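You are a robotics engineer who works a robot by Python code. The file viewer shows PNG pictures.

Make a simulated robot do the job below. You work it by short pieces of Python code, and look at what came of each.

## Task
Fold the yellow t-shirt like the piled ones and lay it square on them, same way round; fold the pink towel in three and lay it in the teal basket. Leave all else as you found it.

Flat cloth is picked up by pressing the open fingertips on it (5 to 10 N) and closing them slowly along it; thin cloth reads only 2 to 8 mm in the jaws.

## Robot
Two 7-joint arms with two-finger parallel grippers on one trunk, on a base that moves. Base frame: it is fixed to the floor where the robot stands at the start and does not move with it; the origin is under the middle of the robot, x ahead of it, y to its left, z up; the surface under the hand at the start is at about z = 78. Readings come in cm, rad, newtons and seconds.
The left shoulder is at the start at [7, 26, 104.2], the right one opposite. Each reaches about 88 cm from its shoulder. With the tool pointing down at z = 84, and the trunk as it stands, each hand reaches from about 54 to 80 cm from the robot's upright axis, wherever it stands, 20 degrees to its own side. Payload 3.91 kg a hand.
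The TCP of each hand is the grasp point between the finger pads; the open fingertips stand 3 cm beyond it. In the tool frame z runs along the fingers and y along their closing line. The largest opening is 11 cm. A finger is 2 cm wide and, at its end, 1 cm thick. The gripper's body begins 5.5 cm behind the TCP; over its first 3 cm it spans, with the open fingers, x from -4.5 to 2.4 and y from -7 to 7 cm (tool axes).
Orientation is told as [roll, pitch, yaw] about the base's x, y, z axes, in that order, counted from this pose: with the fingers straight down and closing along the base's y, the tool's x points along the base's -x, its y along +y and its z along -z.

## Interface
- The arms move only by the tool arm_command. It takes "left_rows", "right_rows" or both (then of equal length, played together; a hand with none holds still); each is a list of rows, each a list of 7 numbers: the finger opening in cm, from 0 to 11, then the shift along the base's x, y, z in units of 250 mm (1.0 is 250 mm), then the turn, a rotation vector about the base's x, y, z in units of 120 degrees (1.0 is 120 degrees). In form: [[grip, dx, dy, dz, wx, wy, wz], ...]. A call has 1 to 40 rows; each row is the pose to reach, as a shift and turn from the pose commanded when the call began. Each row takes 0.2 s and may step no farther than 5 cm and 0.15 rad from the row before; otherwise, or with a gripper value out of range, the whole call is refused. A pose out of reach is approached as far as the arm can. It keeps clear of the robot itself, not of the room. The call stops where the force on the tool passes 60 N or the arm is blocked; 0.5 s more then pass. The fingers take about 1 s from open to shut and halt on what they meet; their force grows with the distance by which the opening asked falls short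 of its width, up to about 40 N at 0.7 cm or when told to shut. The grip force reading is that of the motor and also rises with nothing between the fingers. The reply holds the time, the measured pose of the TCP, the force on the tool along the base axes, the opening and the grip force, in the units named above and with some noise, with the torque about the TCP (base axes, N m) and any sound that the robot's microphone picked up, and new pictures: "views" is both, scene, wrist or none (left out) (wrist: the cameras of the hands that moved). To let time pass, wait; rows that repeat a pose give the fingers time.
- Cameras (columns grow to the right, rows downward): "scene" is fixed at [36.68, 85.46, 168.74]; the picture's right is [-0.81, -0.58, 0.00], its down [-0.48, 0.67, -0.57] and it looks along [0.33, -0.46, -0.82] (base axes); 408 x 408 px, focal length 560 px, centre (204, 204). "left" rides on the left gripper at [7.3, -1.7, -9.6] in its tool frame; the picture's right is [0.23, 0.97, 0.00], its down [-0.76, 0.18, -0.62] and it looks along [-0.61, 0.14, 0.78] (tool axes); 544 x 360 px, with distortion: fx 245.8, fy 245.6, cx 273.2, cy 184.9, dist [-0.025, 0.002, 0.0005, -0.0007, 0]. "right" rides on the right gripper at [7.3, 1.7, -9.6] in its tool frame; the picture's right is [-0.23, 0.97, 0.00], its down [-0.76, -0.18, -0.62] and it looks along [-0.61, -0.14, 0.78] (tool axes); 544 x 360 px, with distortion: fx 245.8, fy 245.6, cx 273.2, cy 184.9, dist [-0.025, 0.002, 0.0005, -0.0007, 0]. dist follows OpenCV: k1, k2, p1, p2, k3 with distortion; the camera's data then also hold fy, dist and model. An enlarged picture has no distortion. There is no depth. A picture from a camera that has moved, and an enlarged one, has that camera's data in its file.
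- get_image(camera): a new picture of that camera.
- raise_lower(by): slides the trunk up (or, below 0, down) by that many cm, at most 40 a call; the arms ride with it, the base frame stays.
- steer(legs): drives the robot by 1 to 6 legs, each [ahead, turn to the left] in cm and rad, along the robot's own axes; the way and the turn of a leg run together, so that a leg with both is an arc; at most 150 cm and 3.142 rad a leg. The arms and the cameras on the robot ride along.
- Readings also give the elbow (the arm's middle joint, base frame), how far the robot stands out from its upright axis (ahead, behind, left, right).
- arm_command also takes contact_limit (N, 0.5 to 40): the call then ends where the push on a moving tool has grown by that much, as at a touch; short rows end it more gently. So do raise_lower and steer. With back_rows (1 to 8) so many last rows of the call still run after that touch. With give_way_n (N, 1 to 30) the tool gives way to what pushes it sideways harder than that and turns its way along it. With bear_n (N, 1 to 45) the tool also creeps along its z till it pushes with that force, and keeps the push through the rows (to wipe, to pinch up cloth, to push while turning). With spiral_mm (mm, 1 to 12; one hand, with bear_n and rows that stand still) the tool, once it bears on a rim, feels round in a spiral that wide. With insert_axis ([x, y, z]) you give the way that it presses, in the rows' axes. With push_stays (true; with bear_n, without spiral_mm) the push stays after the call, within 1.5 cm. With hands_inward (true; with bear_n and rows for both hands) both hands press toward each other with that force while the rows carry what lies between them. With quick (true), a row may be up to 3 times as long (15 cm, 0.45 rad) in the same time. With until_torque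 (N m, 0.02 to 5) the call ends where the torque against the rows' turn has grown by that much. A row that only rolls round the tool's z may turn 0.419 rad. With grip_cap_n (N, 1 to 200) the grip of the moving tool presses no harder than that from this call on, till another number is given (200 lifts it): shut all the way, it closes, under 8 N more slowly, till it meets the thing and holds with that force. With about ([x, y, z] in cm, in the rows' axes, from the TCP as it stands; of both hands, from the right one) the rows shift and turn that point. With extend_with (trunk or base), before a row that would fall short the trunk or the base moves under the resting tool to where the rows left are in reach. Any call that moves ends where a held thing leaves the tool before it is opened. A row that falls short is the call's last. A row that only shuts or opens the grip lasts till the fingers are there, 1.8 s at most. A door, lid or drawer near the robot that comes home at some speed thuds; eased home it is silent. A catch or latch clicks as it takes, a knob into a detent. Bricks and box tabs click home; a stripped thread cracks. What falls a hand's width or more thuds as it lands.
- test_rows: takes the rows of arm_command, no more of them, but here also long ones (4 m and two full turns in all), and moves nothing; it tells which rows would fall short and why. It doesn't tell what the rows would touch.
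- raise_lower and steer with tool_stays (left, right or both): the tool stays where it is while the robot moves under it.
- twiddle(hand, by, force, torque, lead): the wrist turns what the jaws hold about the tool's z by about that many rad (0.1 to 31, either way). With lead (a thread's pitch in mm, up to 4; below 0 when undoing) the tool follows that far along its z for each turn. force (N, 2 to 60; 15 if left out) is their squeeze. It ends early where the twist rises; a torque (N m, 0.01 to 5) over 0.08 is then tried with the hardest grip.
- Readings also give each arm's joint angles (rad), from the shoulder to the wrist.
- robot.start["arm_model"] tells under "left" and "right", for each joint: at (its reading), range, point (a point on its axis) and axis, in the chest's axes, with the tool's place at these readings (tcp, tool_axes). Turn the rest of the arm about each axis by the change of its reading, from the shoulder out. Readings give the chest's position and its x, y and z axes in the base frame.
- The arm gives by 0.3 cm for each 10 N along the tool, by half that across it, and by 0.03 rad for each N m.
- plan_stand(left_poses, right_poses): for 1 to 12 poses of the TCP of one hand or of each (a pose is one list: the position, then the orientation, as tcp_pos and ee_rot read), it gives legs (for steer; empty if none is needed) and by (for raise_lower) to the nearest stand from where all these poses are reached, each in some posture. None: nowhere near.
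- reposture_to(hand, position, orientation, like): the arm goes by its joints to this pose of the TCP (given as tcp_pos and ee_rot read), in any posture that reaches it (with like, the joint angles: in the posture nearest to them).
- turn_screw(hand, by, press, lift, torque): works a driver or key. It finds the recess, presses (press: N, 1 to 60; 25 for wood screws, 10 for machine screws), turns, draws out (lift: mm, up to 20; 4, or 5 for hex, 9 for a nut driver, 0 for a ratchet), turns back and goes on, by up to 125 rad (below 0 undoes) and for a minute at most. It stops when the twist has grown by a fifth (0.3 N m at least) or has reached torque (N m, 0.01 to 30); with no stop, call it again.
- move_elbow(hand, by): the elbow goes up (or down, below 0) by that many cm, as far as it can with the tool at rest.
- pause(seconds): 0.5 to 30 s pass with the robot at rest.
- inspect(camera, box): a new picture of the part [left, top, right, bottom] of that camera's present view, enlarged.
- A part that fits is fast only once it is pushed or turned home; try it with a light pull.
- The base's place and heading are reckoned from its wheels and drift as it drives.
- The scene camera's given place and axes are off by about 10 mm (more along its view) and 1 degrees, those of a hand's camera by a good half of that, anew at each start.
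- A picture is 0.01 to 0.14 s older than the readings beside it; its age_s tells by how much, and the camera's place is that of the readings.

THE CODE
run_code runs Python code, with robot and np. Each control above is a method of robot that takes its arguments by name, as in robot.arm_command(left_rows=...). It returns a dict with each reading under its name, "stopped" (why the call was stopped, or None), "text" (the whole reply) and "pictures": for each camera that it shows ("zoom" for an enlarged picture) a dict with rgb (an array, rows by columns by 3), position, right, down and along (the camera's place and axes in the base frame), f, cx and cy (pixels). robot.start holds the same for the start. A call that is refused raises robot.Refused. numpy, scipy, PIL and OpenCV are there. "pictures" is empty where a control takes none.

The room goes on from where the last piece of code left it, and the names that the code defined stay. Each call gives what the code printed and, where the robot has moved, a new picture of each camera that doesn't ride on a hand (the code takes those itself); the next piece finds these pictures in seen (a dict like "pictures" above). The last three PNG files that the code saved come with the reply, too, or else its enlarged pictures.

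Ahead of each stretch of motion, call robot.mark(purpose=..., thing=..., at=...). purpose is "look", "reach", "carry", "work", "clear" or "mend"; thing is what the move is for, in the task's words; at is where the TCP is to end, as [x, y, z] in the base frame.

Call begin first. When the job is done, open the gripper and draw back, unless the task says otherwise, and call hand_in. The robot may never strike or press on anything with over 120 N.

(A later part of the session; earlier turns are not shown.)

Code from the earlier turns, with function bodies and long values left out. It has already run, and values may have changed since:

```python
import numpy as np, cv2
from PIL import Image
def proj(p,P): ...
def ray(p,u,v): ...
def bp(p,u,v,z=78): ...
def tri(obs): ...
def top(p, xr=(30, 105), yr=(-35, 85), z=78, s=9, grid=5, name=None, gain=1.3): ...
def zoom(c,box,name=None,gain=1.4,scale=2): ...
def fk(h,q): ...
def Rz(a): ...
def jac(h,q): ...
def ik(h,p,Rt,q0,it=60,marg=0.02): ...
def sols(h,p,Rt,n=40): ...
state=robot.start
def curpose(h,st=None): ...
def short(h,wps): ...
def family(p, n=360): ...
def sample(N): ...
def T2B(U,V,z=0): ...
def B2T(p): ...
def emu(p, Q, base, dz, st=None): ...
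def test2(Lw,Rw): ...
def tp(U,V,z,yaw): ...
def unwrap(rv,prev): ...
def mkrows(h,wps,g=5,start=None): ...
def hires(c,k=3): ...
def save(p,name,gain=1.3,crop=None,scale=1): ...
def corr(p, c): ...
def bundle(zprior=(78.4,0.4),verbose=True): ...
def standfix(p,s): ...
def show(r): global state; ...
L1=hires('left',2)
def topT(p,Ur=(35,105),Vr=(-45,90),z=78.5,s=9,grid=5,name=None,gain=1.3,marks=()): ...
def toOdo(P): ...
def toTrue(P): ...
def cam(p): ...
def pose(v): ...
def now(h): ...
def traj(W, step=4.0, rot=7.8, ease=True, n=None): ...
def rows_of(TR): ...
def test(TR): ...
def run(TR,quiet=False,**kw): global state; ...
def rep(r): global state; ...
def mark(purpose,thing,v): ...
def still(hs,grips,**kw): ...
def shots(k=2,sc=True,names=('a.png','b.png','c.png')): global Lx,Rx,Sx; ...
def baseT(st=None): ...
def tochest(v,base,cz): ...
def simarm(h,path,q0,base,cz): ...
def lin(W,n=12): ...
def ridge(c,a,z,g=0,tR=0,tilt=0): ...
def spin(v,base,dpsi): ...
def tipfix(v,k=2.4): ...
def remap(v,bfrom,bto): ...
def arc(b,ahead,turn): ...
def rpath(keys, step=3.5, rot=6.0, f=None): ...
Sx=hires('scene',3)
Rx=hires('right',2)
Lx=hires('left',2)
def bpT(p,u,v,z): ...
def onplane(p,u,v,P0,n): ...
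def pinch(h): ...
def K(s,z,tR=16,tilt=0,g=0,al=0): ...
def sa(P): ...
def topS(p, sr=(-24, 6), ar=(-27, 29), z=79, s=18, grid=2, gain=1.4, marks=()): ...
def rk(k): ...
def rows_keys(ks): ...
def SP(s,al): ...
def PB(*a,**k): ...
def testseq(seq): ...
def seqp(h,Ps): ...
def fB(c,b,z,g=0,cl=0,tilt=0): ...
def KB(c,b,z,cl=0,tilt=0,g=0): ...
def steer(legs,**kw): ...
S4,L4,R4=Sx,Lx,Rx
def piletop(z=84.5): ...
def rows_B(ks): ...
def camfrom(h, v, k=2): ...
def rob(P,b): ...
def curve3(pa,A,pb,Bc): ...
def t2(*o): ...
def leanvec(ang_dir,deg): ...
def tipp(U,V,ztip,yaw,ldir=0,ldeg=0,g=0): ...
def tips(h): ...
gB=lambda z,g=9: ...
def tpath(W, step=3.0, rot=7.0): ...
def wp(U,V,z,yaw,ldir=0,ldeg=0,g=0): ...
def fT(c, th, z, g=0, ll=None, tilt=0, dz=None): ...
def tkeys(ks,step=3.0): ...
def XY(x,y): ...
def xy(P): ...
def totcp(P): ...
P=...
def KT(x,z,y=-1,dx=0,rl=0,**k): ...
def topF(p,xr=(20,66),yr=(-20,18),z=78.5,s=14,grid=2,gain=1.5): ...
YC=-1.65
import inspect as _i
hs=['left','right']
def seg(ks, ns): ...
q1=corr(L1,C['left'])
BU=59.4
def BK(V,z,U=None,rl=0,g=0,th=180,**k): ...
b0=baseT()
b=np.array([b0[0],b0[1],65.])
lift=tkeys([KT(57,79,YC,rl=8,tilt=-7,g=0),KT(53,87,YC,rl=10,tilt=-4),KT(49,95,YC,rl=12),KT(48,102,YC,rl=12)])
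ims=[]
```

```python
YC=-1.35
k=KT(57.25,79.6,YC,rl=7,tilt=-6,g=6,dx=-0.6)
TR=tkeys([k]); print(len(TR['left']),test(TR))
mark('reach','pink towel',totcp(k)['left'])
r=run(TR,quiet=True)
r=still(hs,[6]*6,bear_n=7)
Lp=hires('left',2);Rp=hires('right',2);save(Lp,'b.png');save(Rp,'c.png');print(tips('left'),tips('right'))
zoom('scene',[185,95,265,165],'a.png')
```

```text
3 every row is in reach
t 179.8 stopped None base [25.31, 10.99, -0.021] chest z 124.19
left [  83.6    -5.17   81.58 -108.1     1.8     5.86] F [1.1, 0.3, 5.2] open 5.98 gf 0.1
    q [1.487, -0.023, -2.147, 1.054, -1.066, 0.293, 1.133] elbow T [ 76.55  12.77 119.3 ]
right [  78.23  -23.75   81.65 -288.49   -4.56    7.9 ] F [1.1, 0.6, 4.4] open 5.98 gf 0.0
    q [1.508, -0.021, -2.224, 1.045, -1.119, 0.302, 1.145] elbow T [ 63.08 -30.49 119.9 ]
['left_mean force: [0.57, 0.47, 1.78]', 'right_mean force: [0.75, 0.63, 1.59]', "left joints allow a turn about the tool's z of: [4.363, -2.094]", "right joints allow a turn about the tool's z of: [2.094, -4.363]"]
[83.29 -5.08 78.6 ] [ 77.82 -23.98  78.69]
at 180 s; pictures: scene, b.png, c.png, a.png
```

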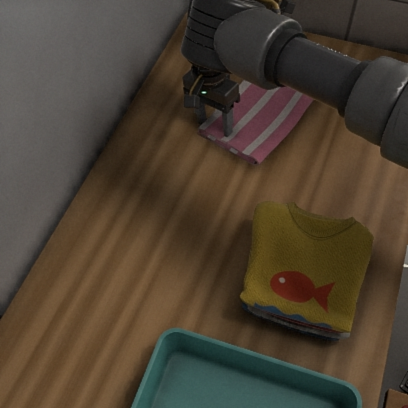

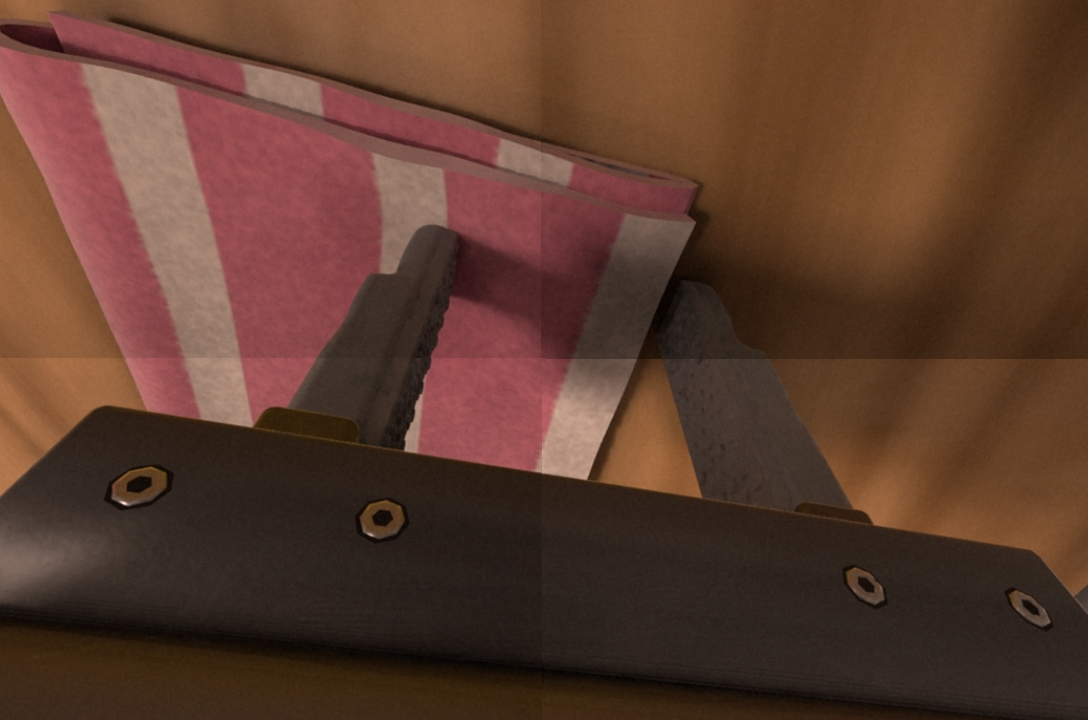

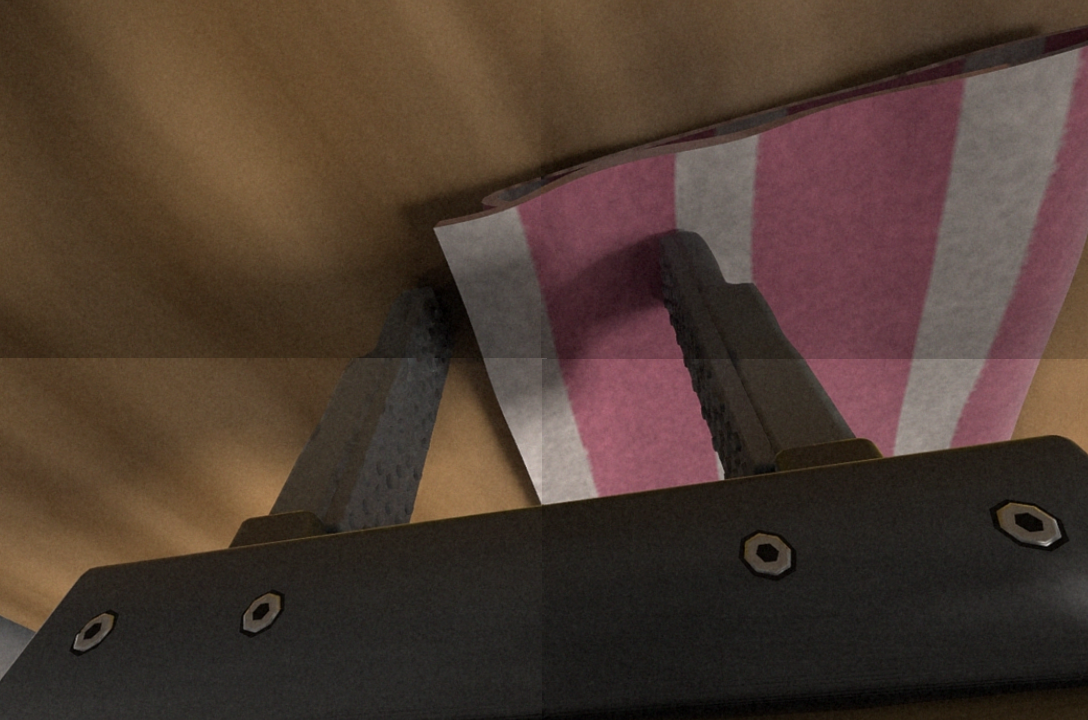

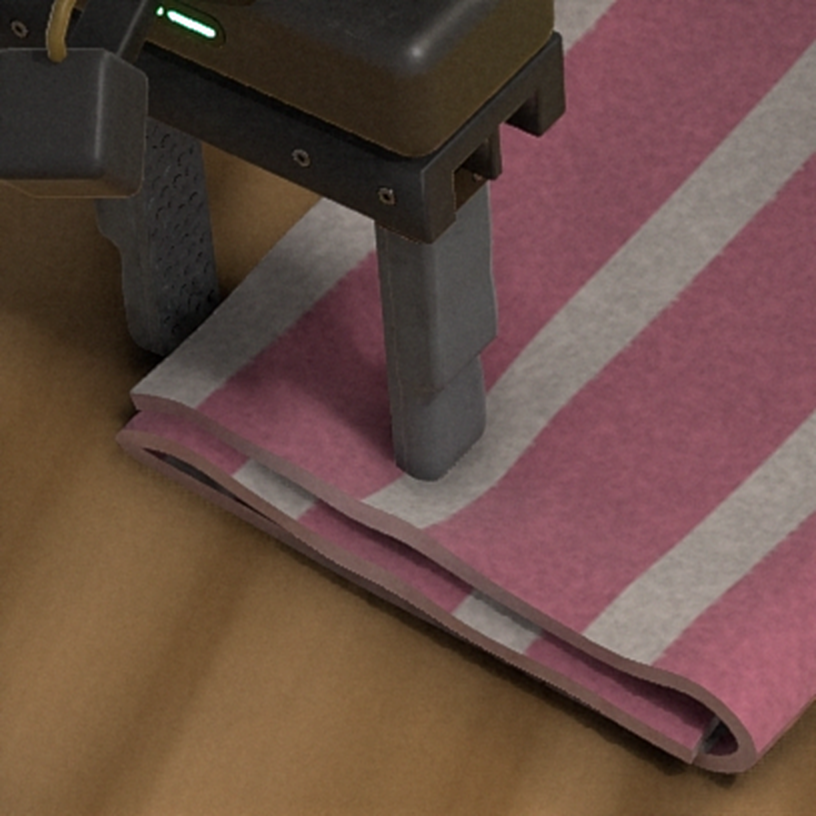

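```python
r=still(hs,[5.2,4.4,3.6,2.8,2.0,0,0],bear_n=7)
Lp=hires('left',2);Rp=hires('right',2);save(Lp,'b.png');save(Rp,'c.png');print(tips('left'),tips('right'))
zoom('scene',[185,95,265,165],'a.png')
```

```text
t 183.2 stopped None base [25.3, 10.99, -0.021] chest z 124.18
left [  83.42   -5.25   81.95 -108.12    1.49    5.84] F [-2.7, -0.8, 8.5] open 1.08 gf 35.8
    q [1.491, -0.016, -2.135, 1.066, -1.07, 0.288, 1.136] elbow T [ 76.73  13.03 119.5 ]
right [  78.12  -23.65   81.84 -288.27   -4.3     8.03] F [-0.2, 1.9, 6.7] open 0.86 gf 38.4
    q [1.51, -0.019, -2.218, 1.049, -1.121, 0.304, 1.14] elbow T [ 63.08 -30.49 120.  ]
['left_mean force: [-1.7, -0.43, 8.03]', 'right_mean force: [-1.13, 1.6, 6.94]', "left joints allow a turn about the tool's z of: [4.363, -2.094]", "right joints allow a turn about the tool's z of: [2.094, -4.363]"]
[83.12 -5.17 78.97] [ 77.7  -23.87  78.88]
at 183 s; pictures: scene, b.png, c.png, a.png
```

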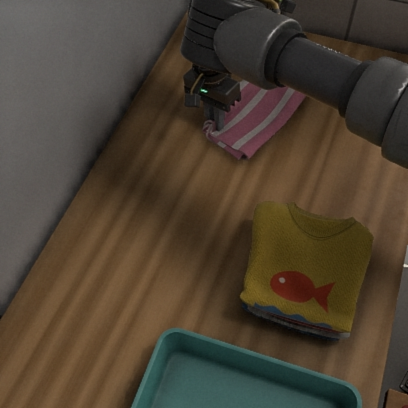

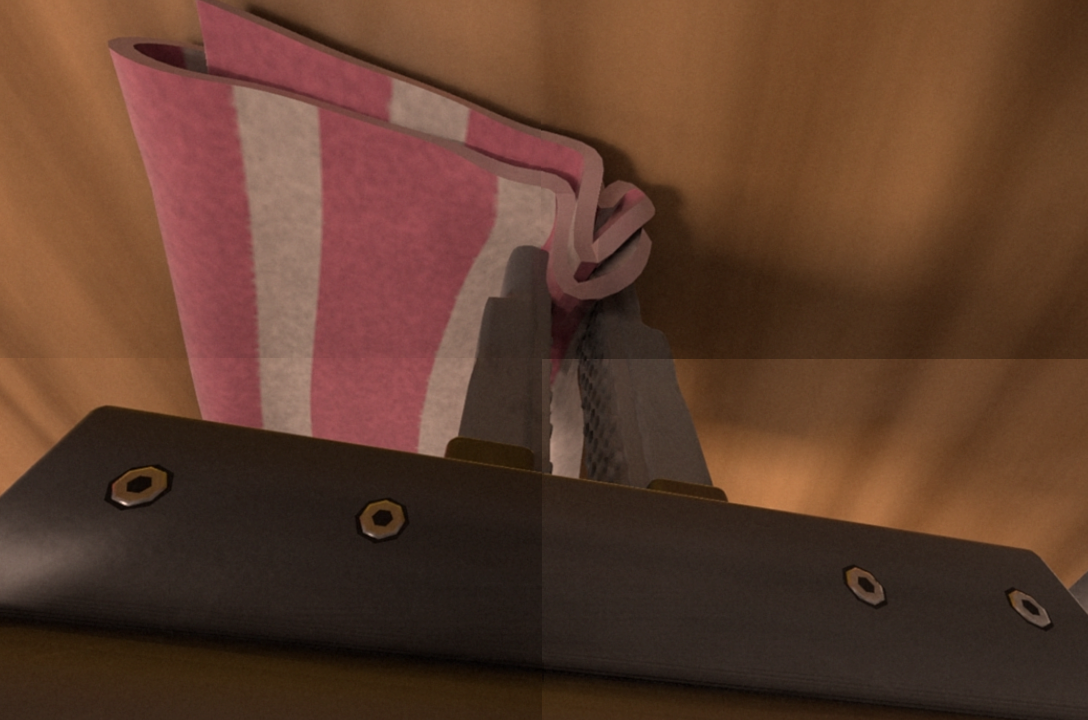

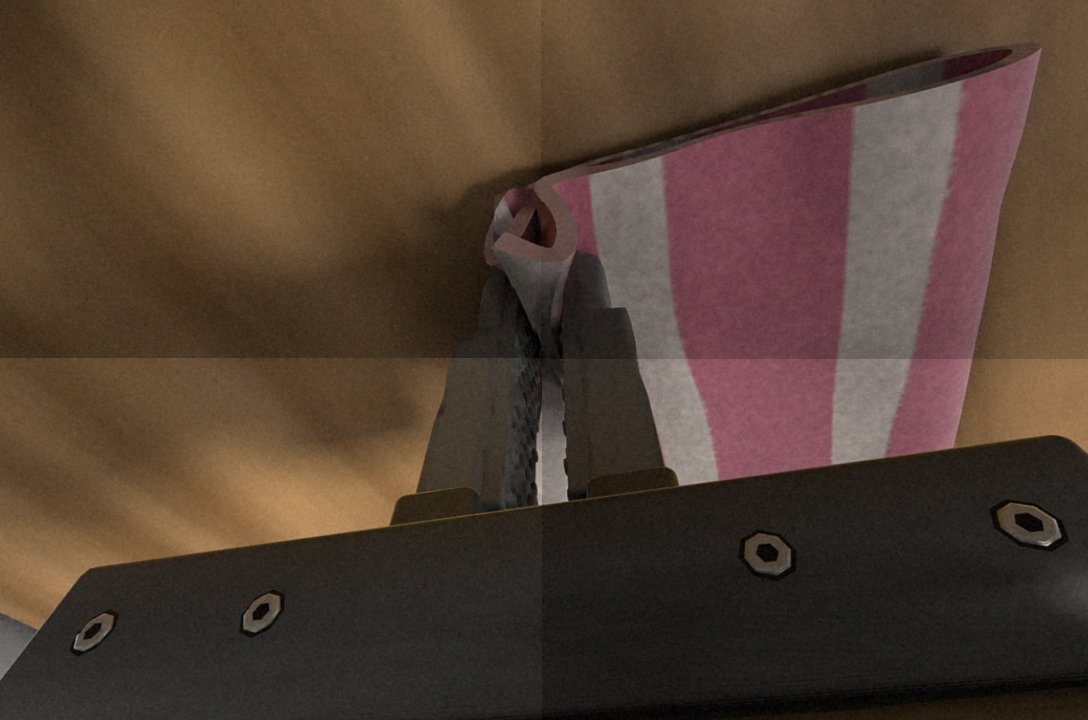

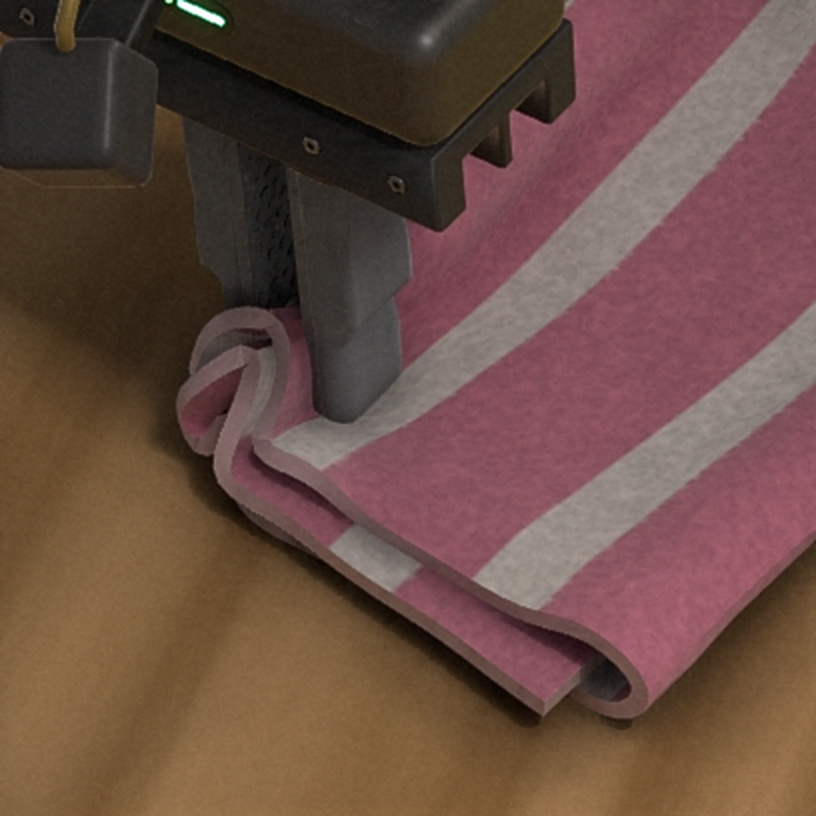

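```python
print(xy(tips('left')),xy(tips('right')))
HT=9.7
ks=[KT(55.6,83.5,YC,rl=10,tilt=-4,dx=-.6),KT(52,90,YC,rl=14,dx=-.6,ll=3),KT(50.8,96,YC,rl=16,dx=-.6,ll=5),KT(50.8,102,YC,rl=17,dx=-.6,ll=6)]
TR=tkeys(ks,2.6); print(len(TR['left']),test(TR))
sr=simarm('right',TR['right'],state['right_joint angles'],baseT(),124.2); print(sr[:,9].round(1))
if sr[:,9].min()>-33.5:
    mark('carry','pink towel',totcp(BK(56.5,79.6))['left'])
    r=run(TR)
    shots()
```

```text
[56.38  8.33] [ 57.07 -11.13]
12 every row is in reach
[-30.6 -31.1 -31.5 -32.  -32.3 -32.3 -32.2 -32.1 -31.9 -31.7 -31.4 -31.3]
t 186.0 stopped None base [25.3, 10.99, -0.021] chest z 124.16
left [  77.49   -2.87  104.57 -108.05   -5.45    1.96] F [0.8, -3.1, -1.1] open 1.04 gf 35.1
    q [1.885, 0.264, -1.81, 1.794, -1.248, 0.269, 1.539] elbow T [ 78.    23.27 135.  ]
right [  72.12  -21.05  104.6  -288.23  -16.09    5.18] F [-0.1, 3.2, 0.5] open 0.83 gf 38.0
    q [2.068, -0.007, -2.147, 1.698, -1.264, 0.443, 1.574] elbow T [ 59.63 -29.82 140.7 ]
["left joints allow a turn about the tool's z of: [4.712, -1.396]", "right joints allow a turn about the tool's z of: [1.396, -4.712]"]
at 187 s; pictures: scene, a.png, b.png, c.png
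```

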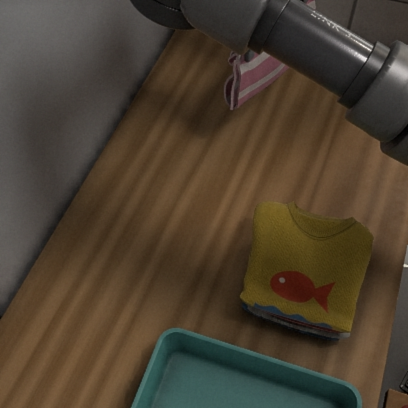

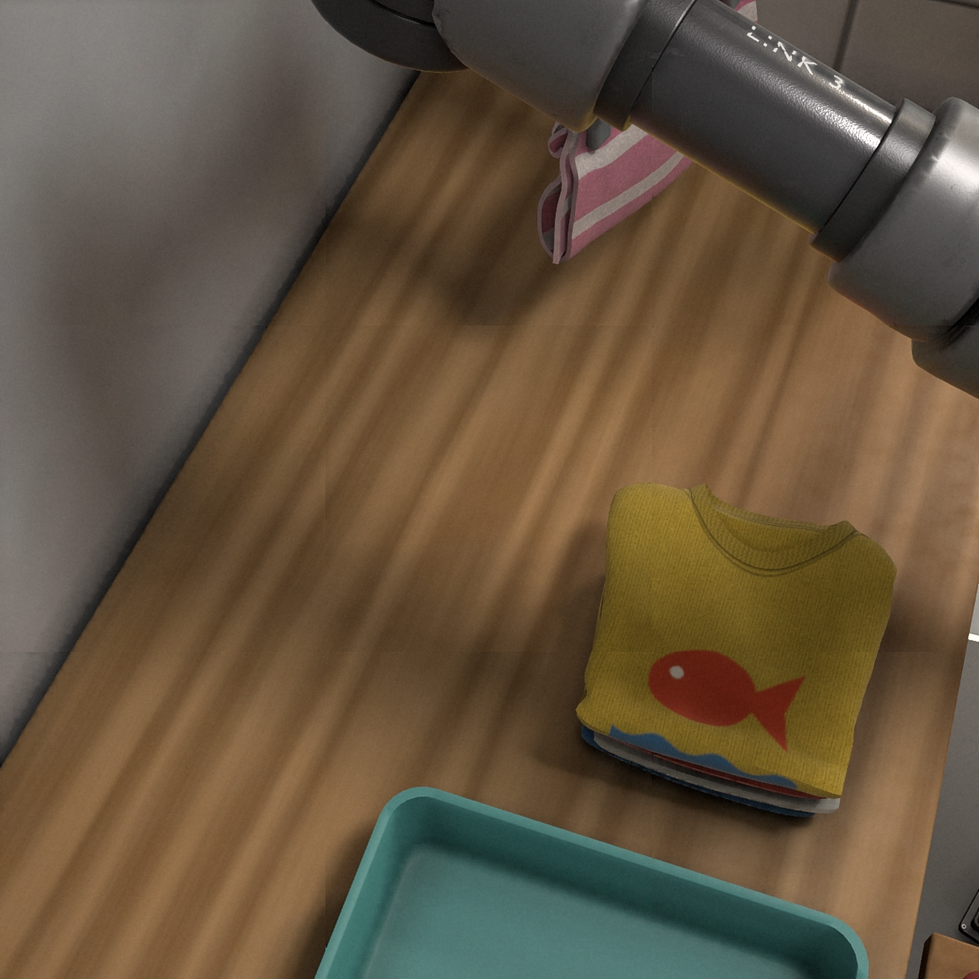

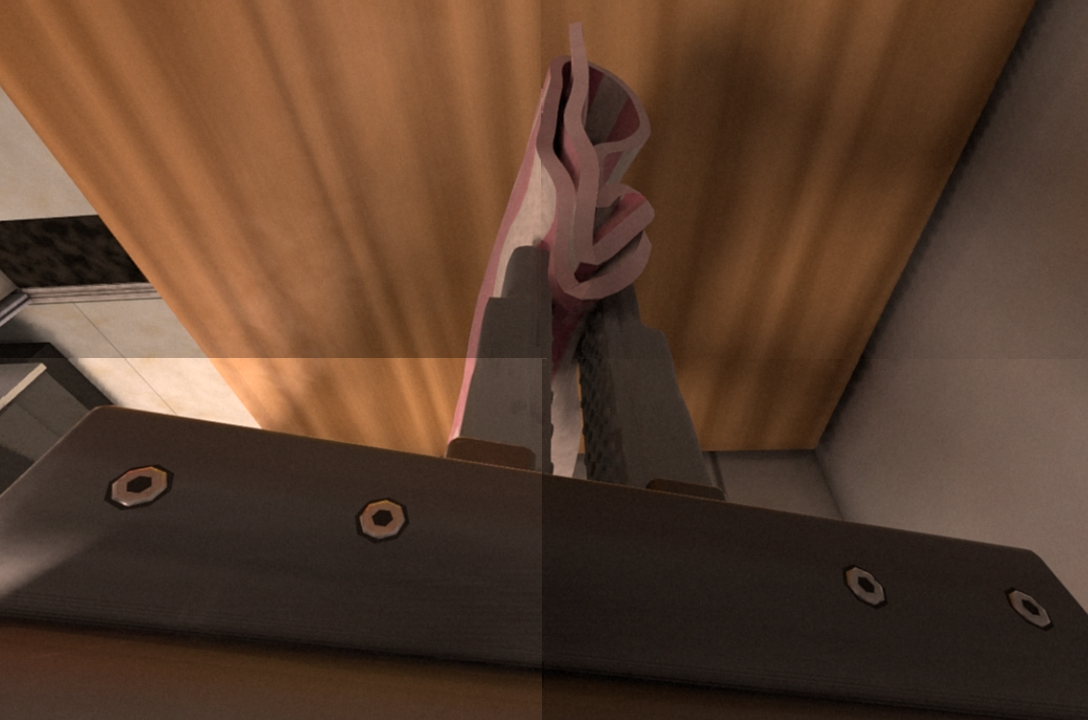

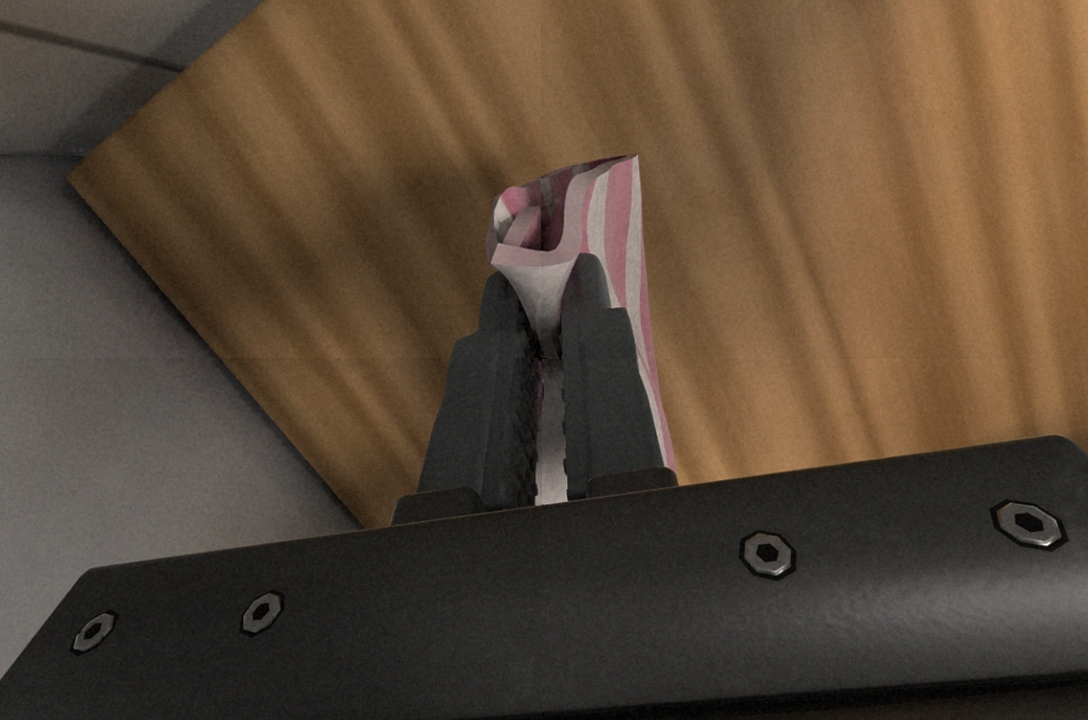

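```python
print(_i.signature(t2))
P=t2(cam(Sx),(557/.8,263/.8),cam(Lx),(577,24)); print(P)
print(tips('left'),tips('right'))
```

```text
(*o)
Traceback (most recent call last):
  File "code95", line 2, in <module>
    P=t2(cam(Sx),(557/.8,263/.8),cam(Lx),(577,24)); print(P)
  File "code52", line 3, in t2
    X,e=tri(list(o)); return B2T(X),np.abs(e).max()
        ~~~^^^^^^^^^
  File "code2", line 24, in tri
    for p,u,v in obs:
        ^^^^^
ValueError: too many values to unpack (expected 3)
at 187 s; pictures: none, as the robot has not moved
```

```python
P,e=t2((cam(Sx),557/.8,263/.8),(cam(Lx),577,24)); print(P,e)
print(tips('left'),tips('right'))
if P[2]>89:
    r=steer([[0,float(np.radians(65-baseT()[2]))]])
    shots()
```

```text
[77.73  1.5  93.09] 0.2
[ 77.39  -3.15 101.59] [ 71.85 -21.88 101.73]
t 190.8 stopped None base [25.89, 11.11, 1.409] chest z 124.17
left [ 41.37  53.23 104.52 -26.06  -2.64  -5.15] F [2.6, 0.5, -1.5] open 1.01 gf 33.2
    q [1.883, 0.264, -1.81, 1.796, -1.246, 0.267, 1.534] elbow T [ 15.55  57.23 135.  ]
right [  58.68   45.58  104.54 -205.74   -7.06  -15.55] F [-2.6, 0.4, 0.2] open 0.83 gf 36.6
    q [2.066, -0.01, -2.147, 1.7, -1.265, 0.438, 1.578] elbow T [ 65.54  32.06 140.7 ]
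baseT [27.55  4.48 64.71] [56.0, 28.0, 39.0, 33.0]
at 191 s; pictures: scene, a.png, b.png, c.png
```

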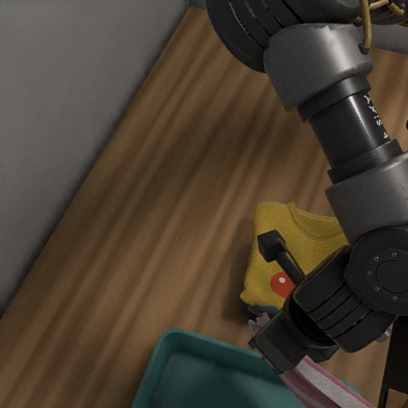

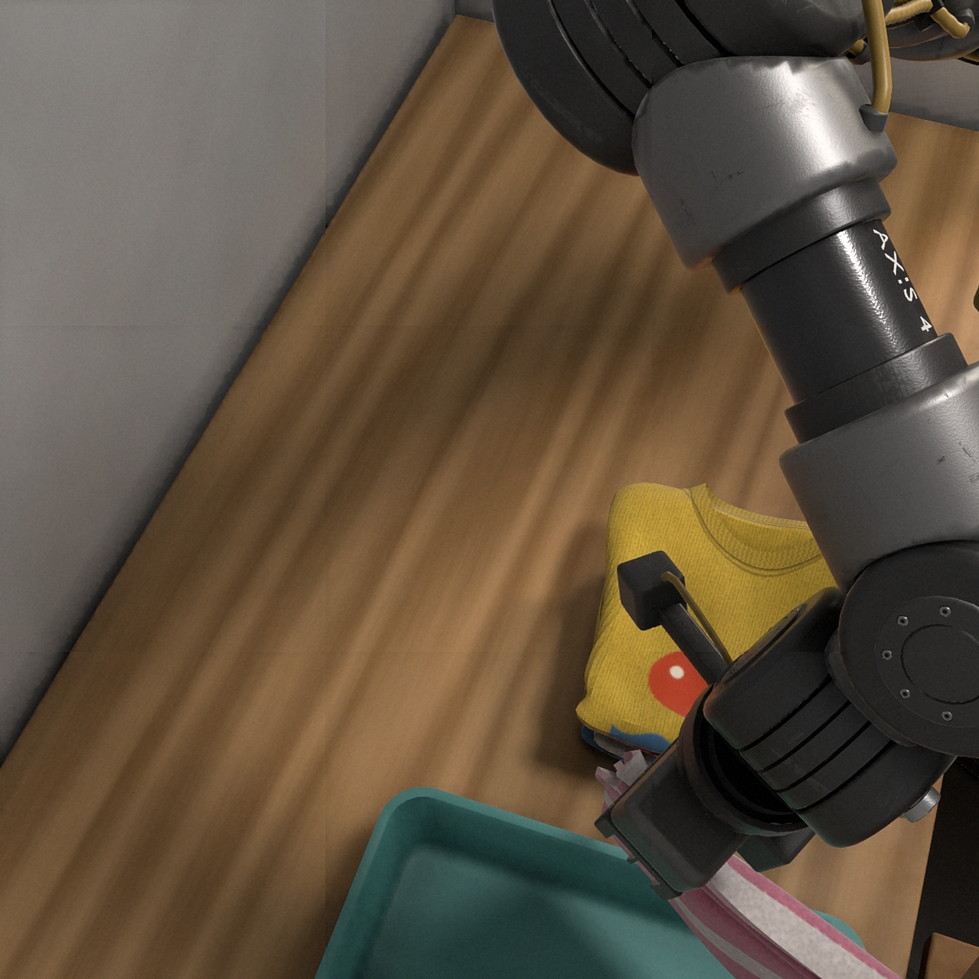

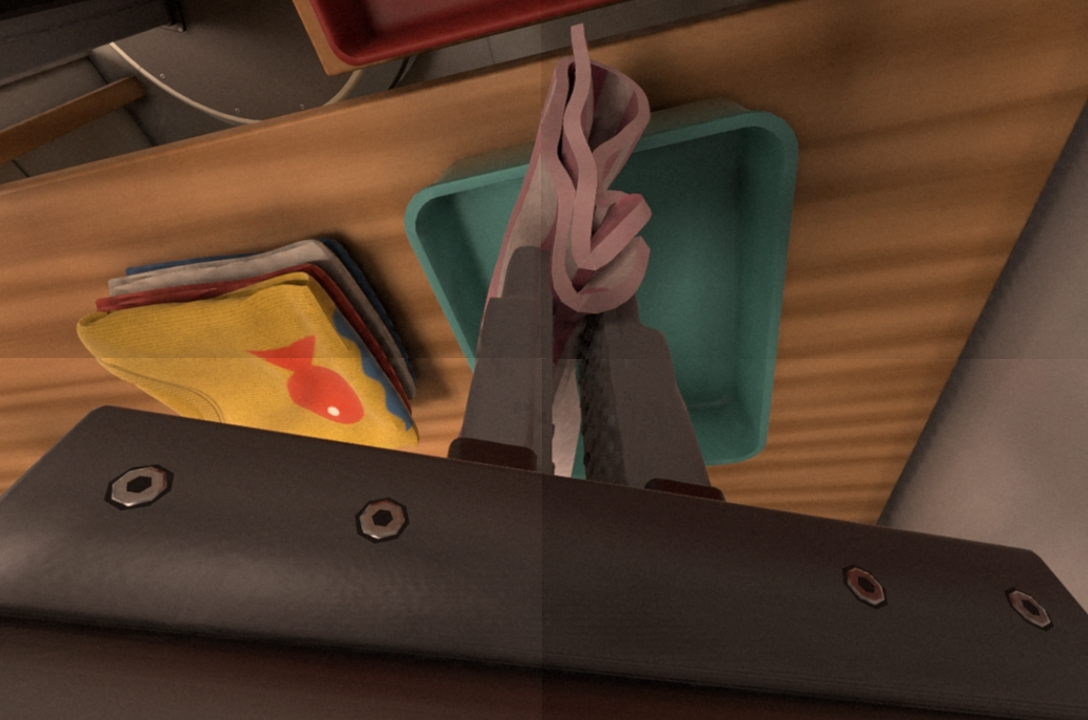

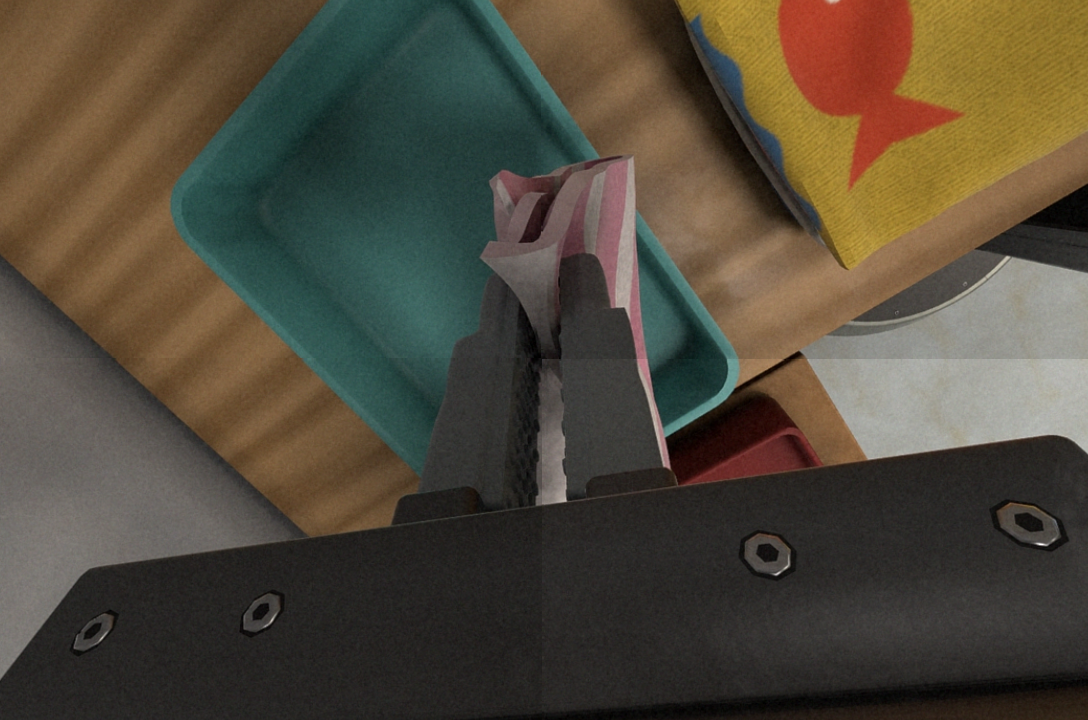

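```python
ims=[topT(cam(q),(38,80),(36,70),z=86,s=16,grid=2,gain=1.5) for q in(Lx,Rx,Sx)]
Image.fromarray(np.hstack(ims)).save('a.png')
print(B2T(cam(Lx)['position']),B2T(cam(Rx)['position']),tips('left'),tips('right'))
zoom('right',[220,60,340,190],'b.png')
```

```text
[ 33.78  54.77 113.04] [ 61.39  42.28 114.94] [ 41.64  53.09 101.54] [ 59.48  45.21 101.67]
at 191 s; pictures: a.png, b.png
```

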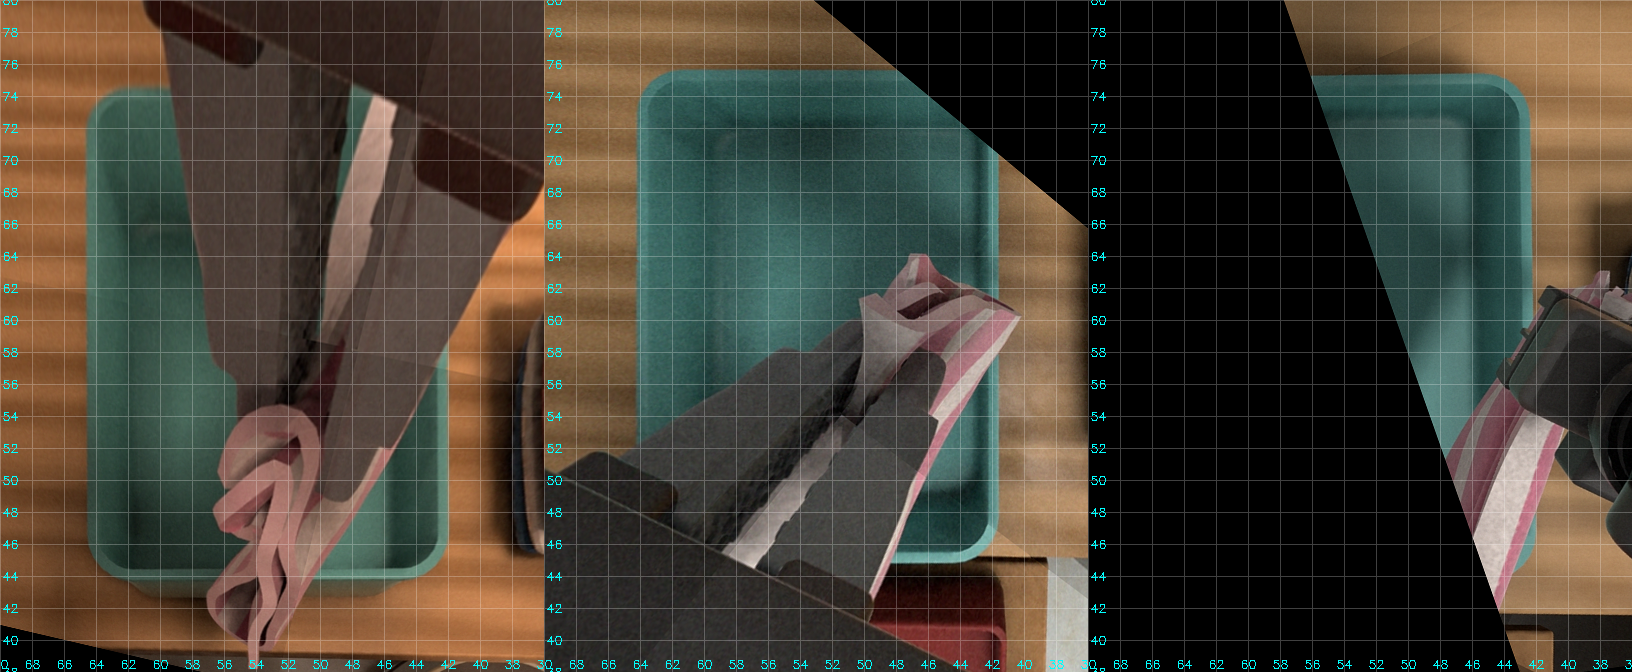

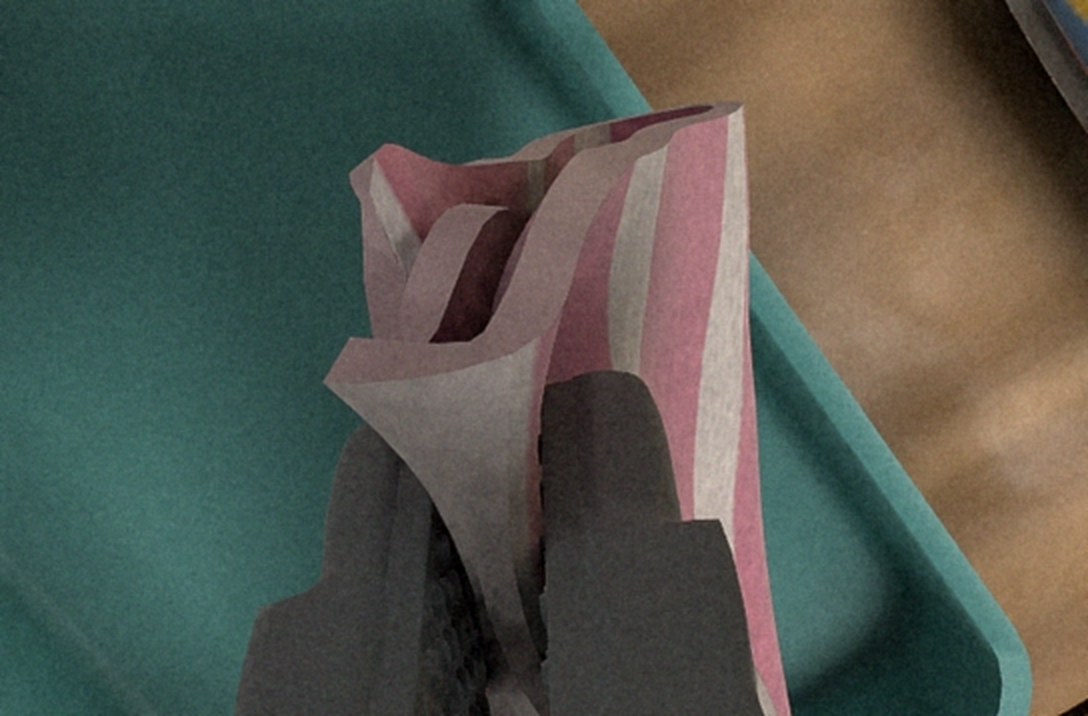

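```python
BU=59.7;HT=9.62
ks=[BK(47.6,101,U=56,th=170,rl=11,ll=2),BK(47,99,rl=7),BK(46.6,93.5,rl=7)]
for k,d in zip(ks,(-.4,-.2,0)): k['left'][1]+=d
TR=tkeys(ks,2.2); print(len(TR['left']),test(TR))
print(np.round([np.linalg.norm((tipp(a) if 0 else a[:3])-(b[:3])) for a,b in zip(TR['left'],TR['right'])],2))
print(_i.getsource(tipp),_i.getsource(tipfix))
print(now('left'),now('right'));print(ks[0])
```

```text
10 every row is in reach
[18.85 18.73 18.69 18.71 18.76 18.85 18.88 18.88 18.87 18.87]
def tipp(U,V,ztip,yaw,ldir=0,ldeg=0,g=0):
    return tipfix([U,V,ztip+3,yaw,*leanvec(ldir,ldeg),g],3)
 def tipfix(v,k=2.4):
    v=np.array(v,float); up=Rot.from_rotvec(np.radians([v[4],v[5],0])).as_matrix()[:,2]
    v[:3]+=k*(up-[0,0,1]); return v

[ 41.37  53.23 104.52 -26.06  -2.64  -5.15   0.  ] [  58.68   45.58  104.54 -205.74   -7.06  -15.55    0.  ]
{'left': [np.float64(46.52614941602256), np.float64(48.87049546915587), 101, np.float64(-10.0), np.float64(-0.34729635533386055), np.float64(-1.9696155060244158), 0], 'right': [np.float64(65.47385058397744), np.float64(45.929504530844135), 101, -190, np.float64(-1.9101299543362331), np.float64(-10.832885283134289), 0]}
at 191 s; pictures: scene
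```

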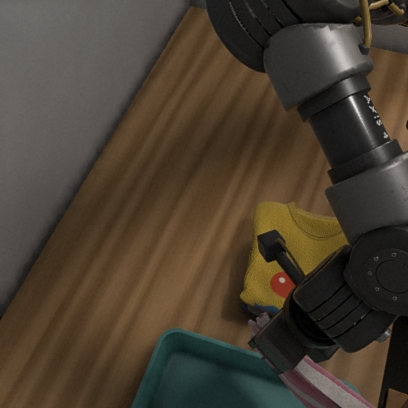

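```python
mark('carry','pink towel',totcp(BK(56.3,80))['left'])
r=run(TR)
shots()
```

```text
t 193.6 stopped None base [25.89, 11.11, 1.409] chest z 124.1
left [50.11 46.58 96.52 -0.21  0.    0.  ] F [0.5, 0.6, -0.7] open 1.01 gf 32.6
    q [1.792, -0.105, -1.941, 1.583, -1.175, 0.215, 2.122] elbow T [ 28.39  52.3  131.2 ]
right [  68.97   46.57   96.49 -180.12   -0.01   -7.1 ] F [-0.9, -0.4, 0.2] open 0.79 gf 36.5
    q [1.881, 0.297, -2.183, 1.665, -1.127, 0.173, 0.89] elbow T [ 76.83  28.61 133.7 ]
["left joints allow a turn about the tool's z of: [4.014, -0.873]", "right joints allow a turn about the tool's z of: [2.094, -4.014]"]
at 198 s; pictures: scene, a.png, b.png, c.png
```

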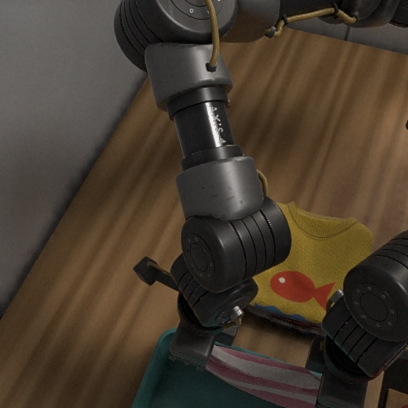

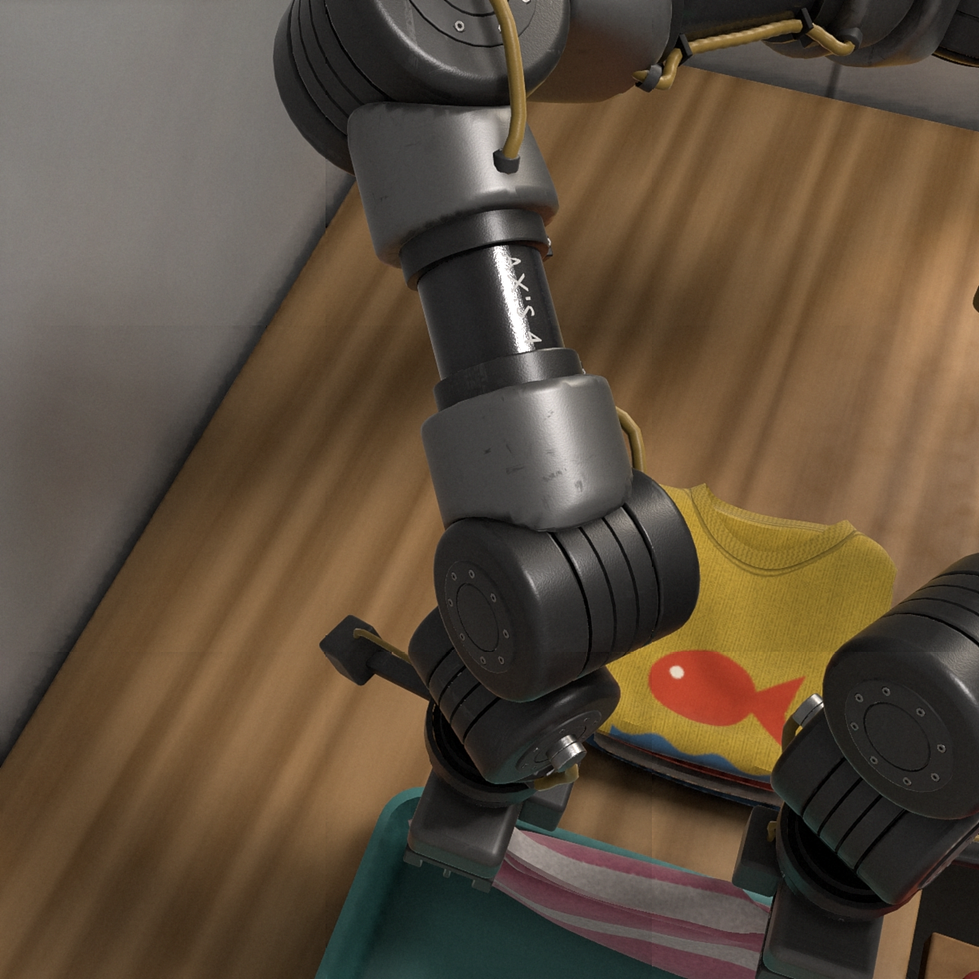

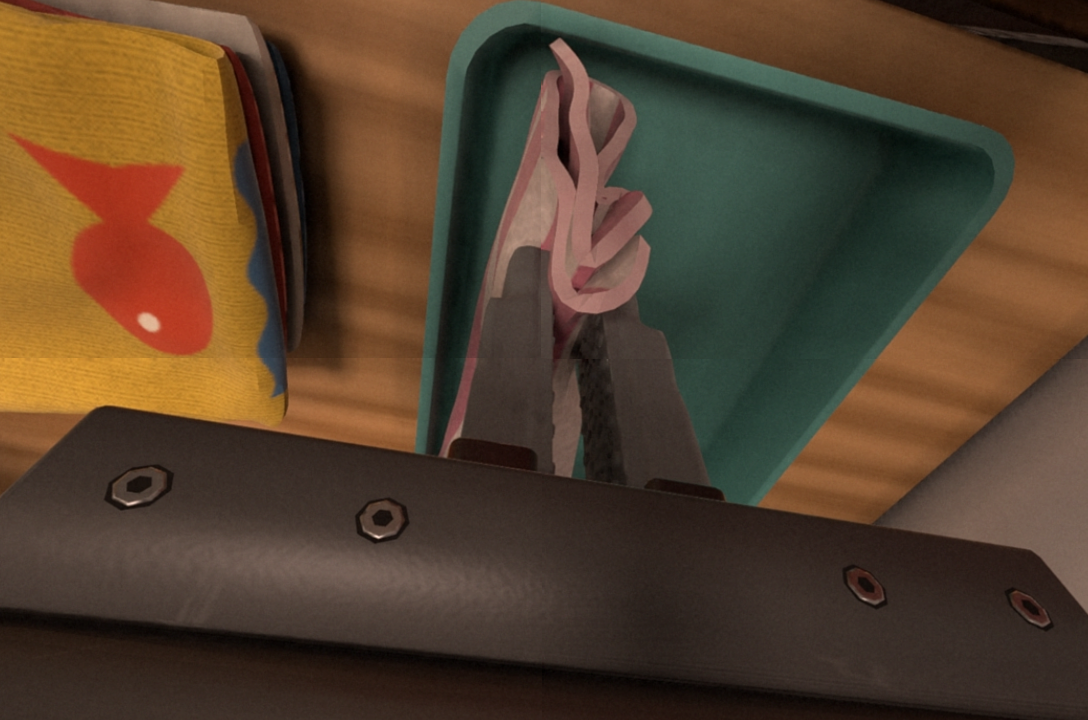

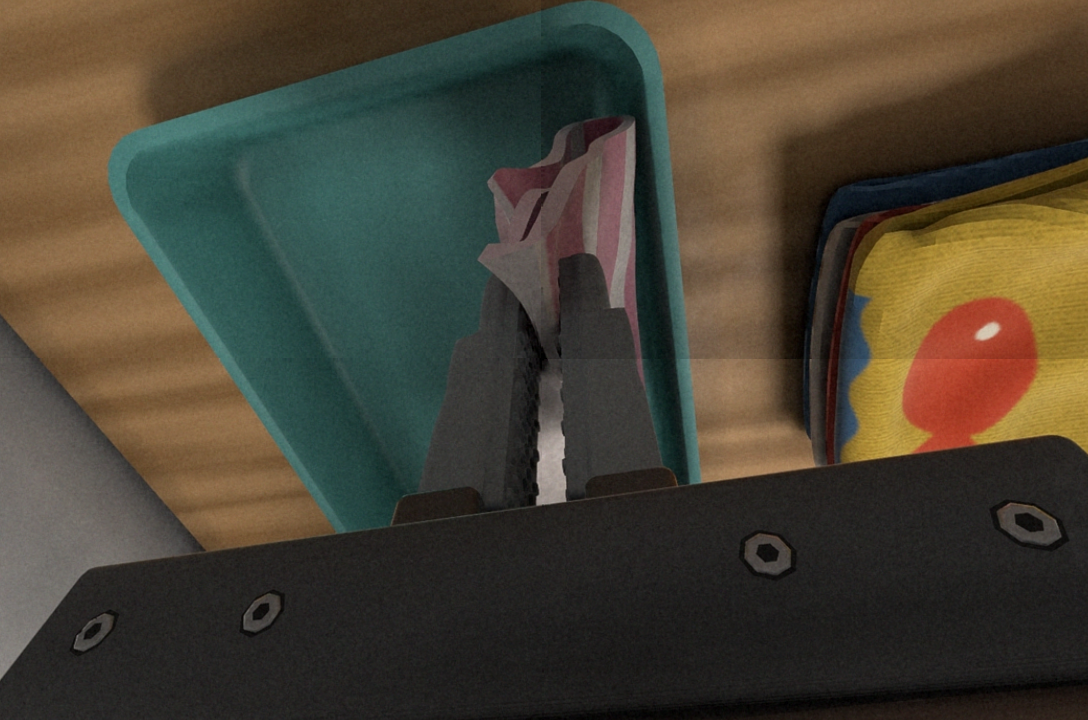

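```python
ims=[topT(cam(q),(40,78),(38,68),z=z,s=16,grid=2,gain=1.5) for q in(Lx,Rx) for z in(86,83.3)]
Image.fromarray(np.hstack(ims)).save('a.png')
print(B2T(cam(Lx)['position']),B2T(cam(Rx)['position']),tips('left'),tips('right'))
```

```text
[ 43.46  44.64 105.81] [ 74.53  44.85 106.1 ] [50.11 46.58 93.52] [69.35 46.57 93.51]
at 198 s; pictures: a.png
```

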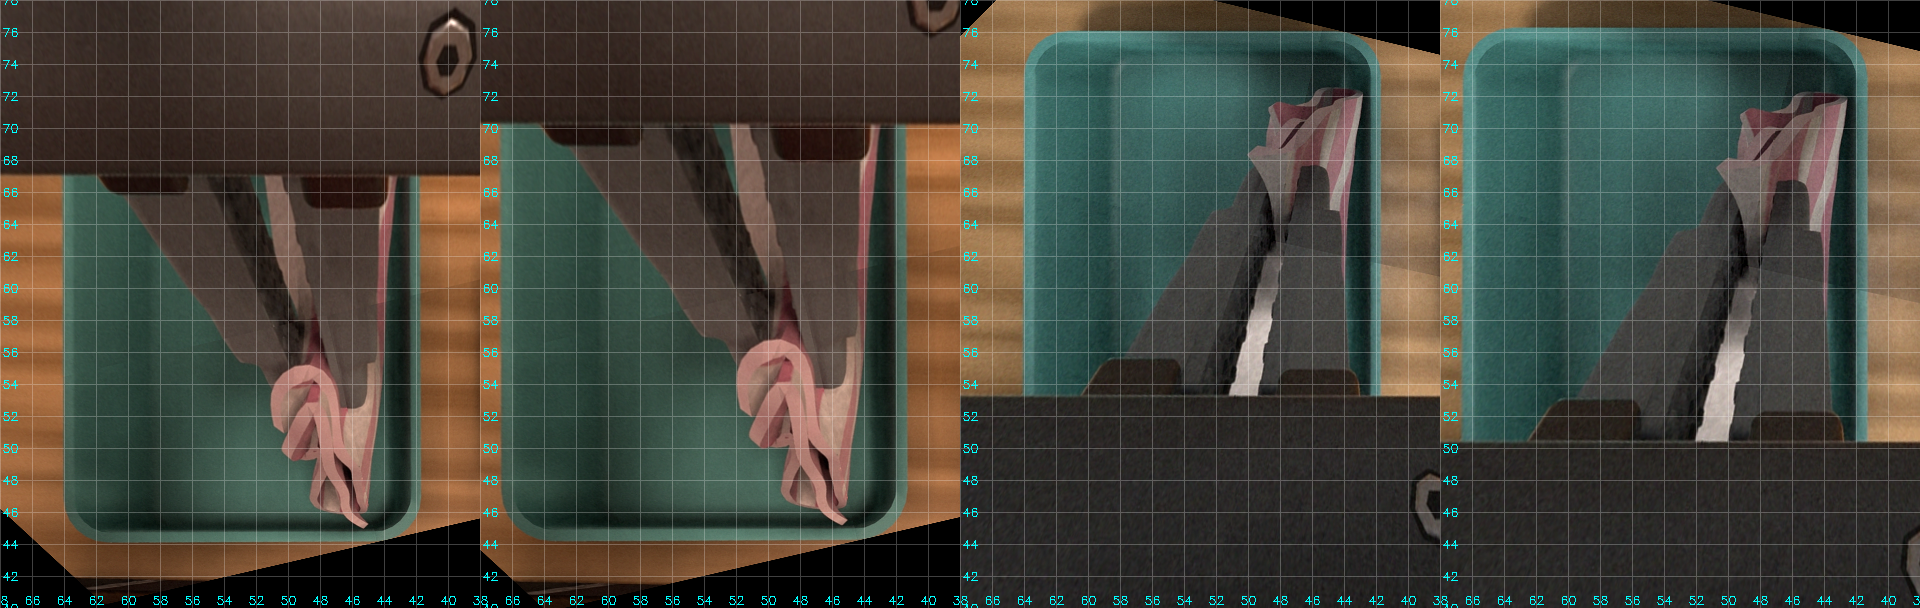

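```python
BU=60.55
ks=[BK(47.4,89.6,rl=7),BK(49.8,86.6,rl=7,tilt=1),BK(53.2,83.4,rl=6,tilt=4),BK(55.6,81.3,rl=6,tilt=8)]
TR=tkeys(ks,1.6); print(len(TR['left'])); t=test(TR); print(t)
if 'every row' in t:
    r=run(TR,contact_limit=None) if False else run(TR)
    shots()
```

```text
12
every row is in reach
t 200.9 stopped None base [25.89, 11.12, 1.409] chest z 124.24
left [50.91 55.23 84.28  0.19  7.79  0.03] F [0.9, 0.4, -0.6] open 0.97 gf 32.1
    q [1.574, -0.176, -2.189, 1.206, -1.026, 0.082, 1.878] elbow T [ 30.54  51.47 122.6 ]
right [  69.85   55.23   84.3  -179.83    7.9    -5.9 ] F [-0.9, -0.4, 0.0] open 0.79 gf 35.2
    q [1.574, 0.176, -2.201, 1.19, -0.929, 0.058, 0.651] elbow T [ 73.54  32.36 122.6 ]
["left joints allow a turn about the tool's z of: [5.061, -1.396]", "right joints allow a turn about the tool's z of: [2.793, -3.84]"]
at 201 s; pictures: scene, a.png, b.png, c.png
```

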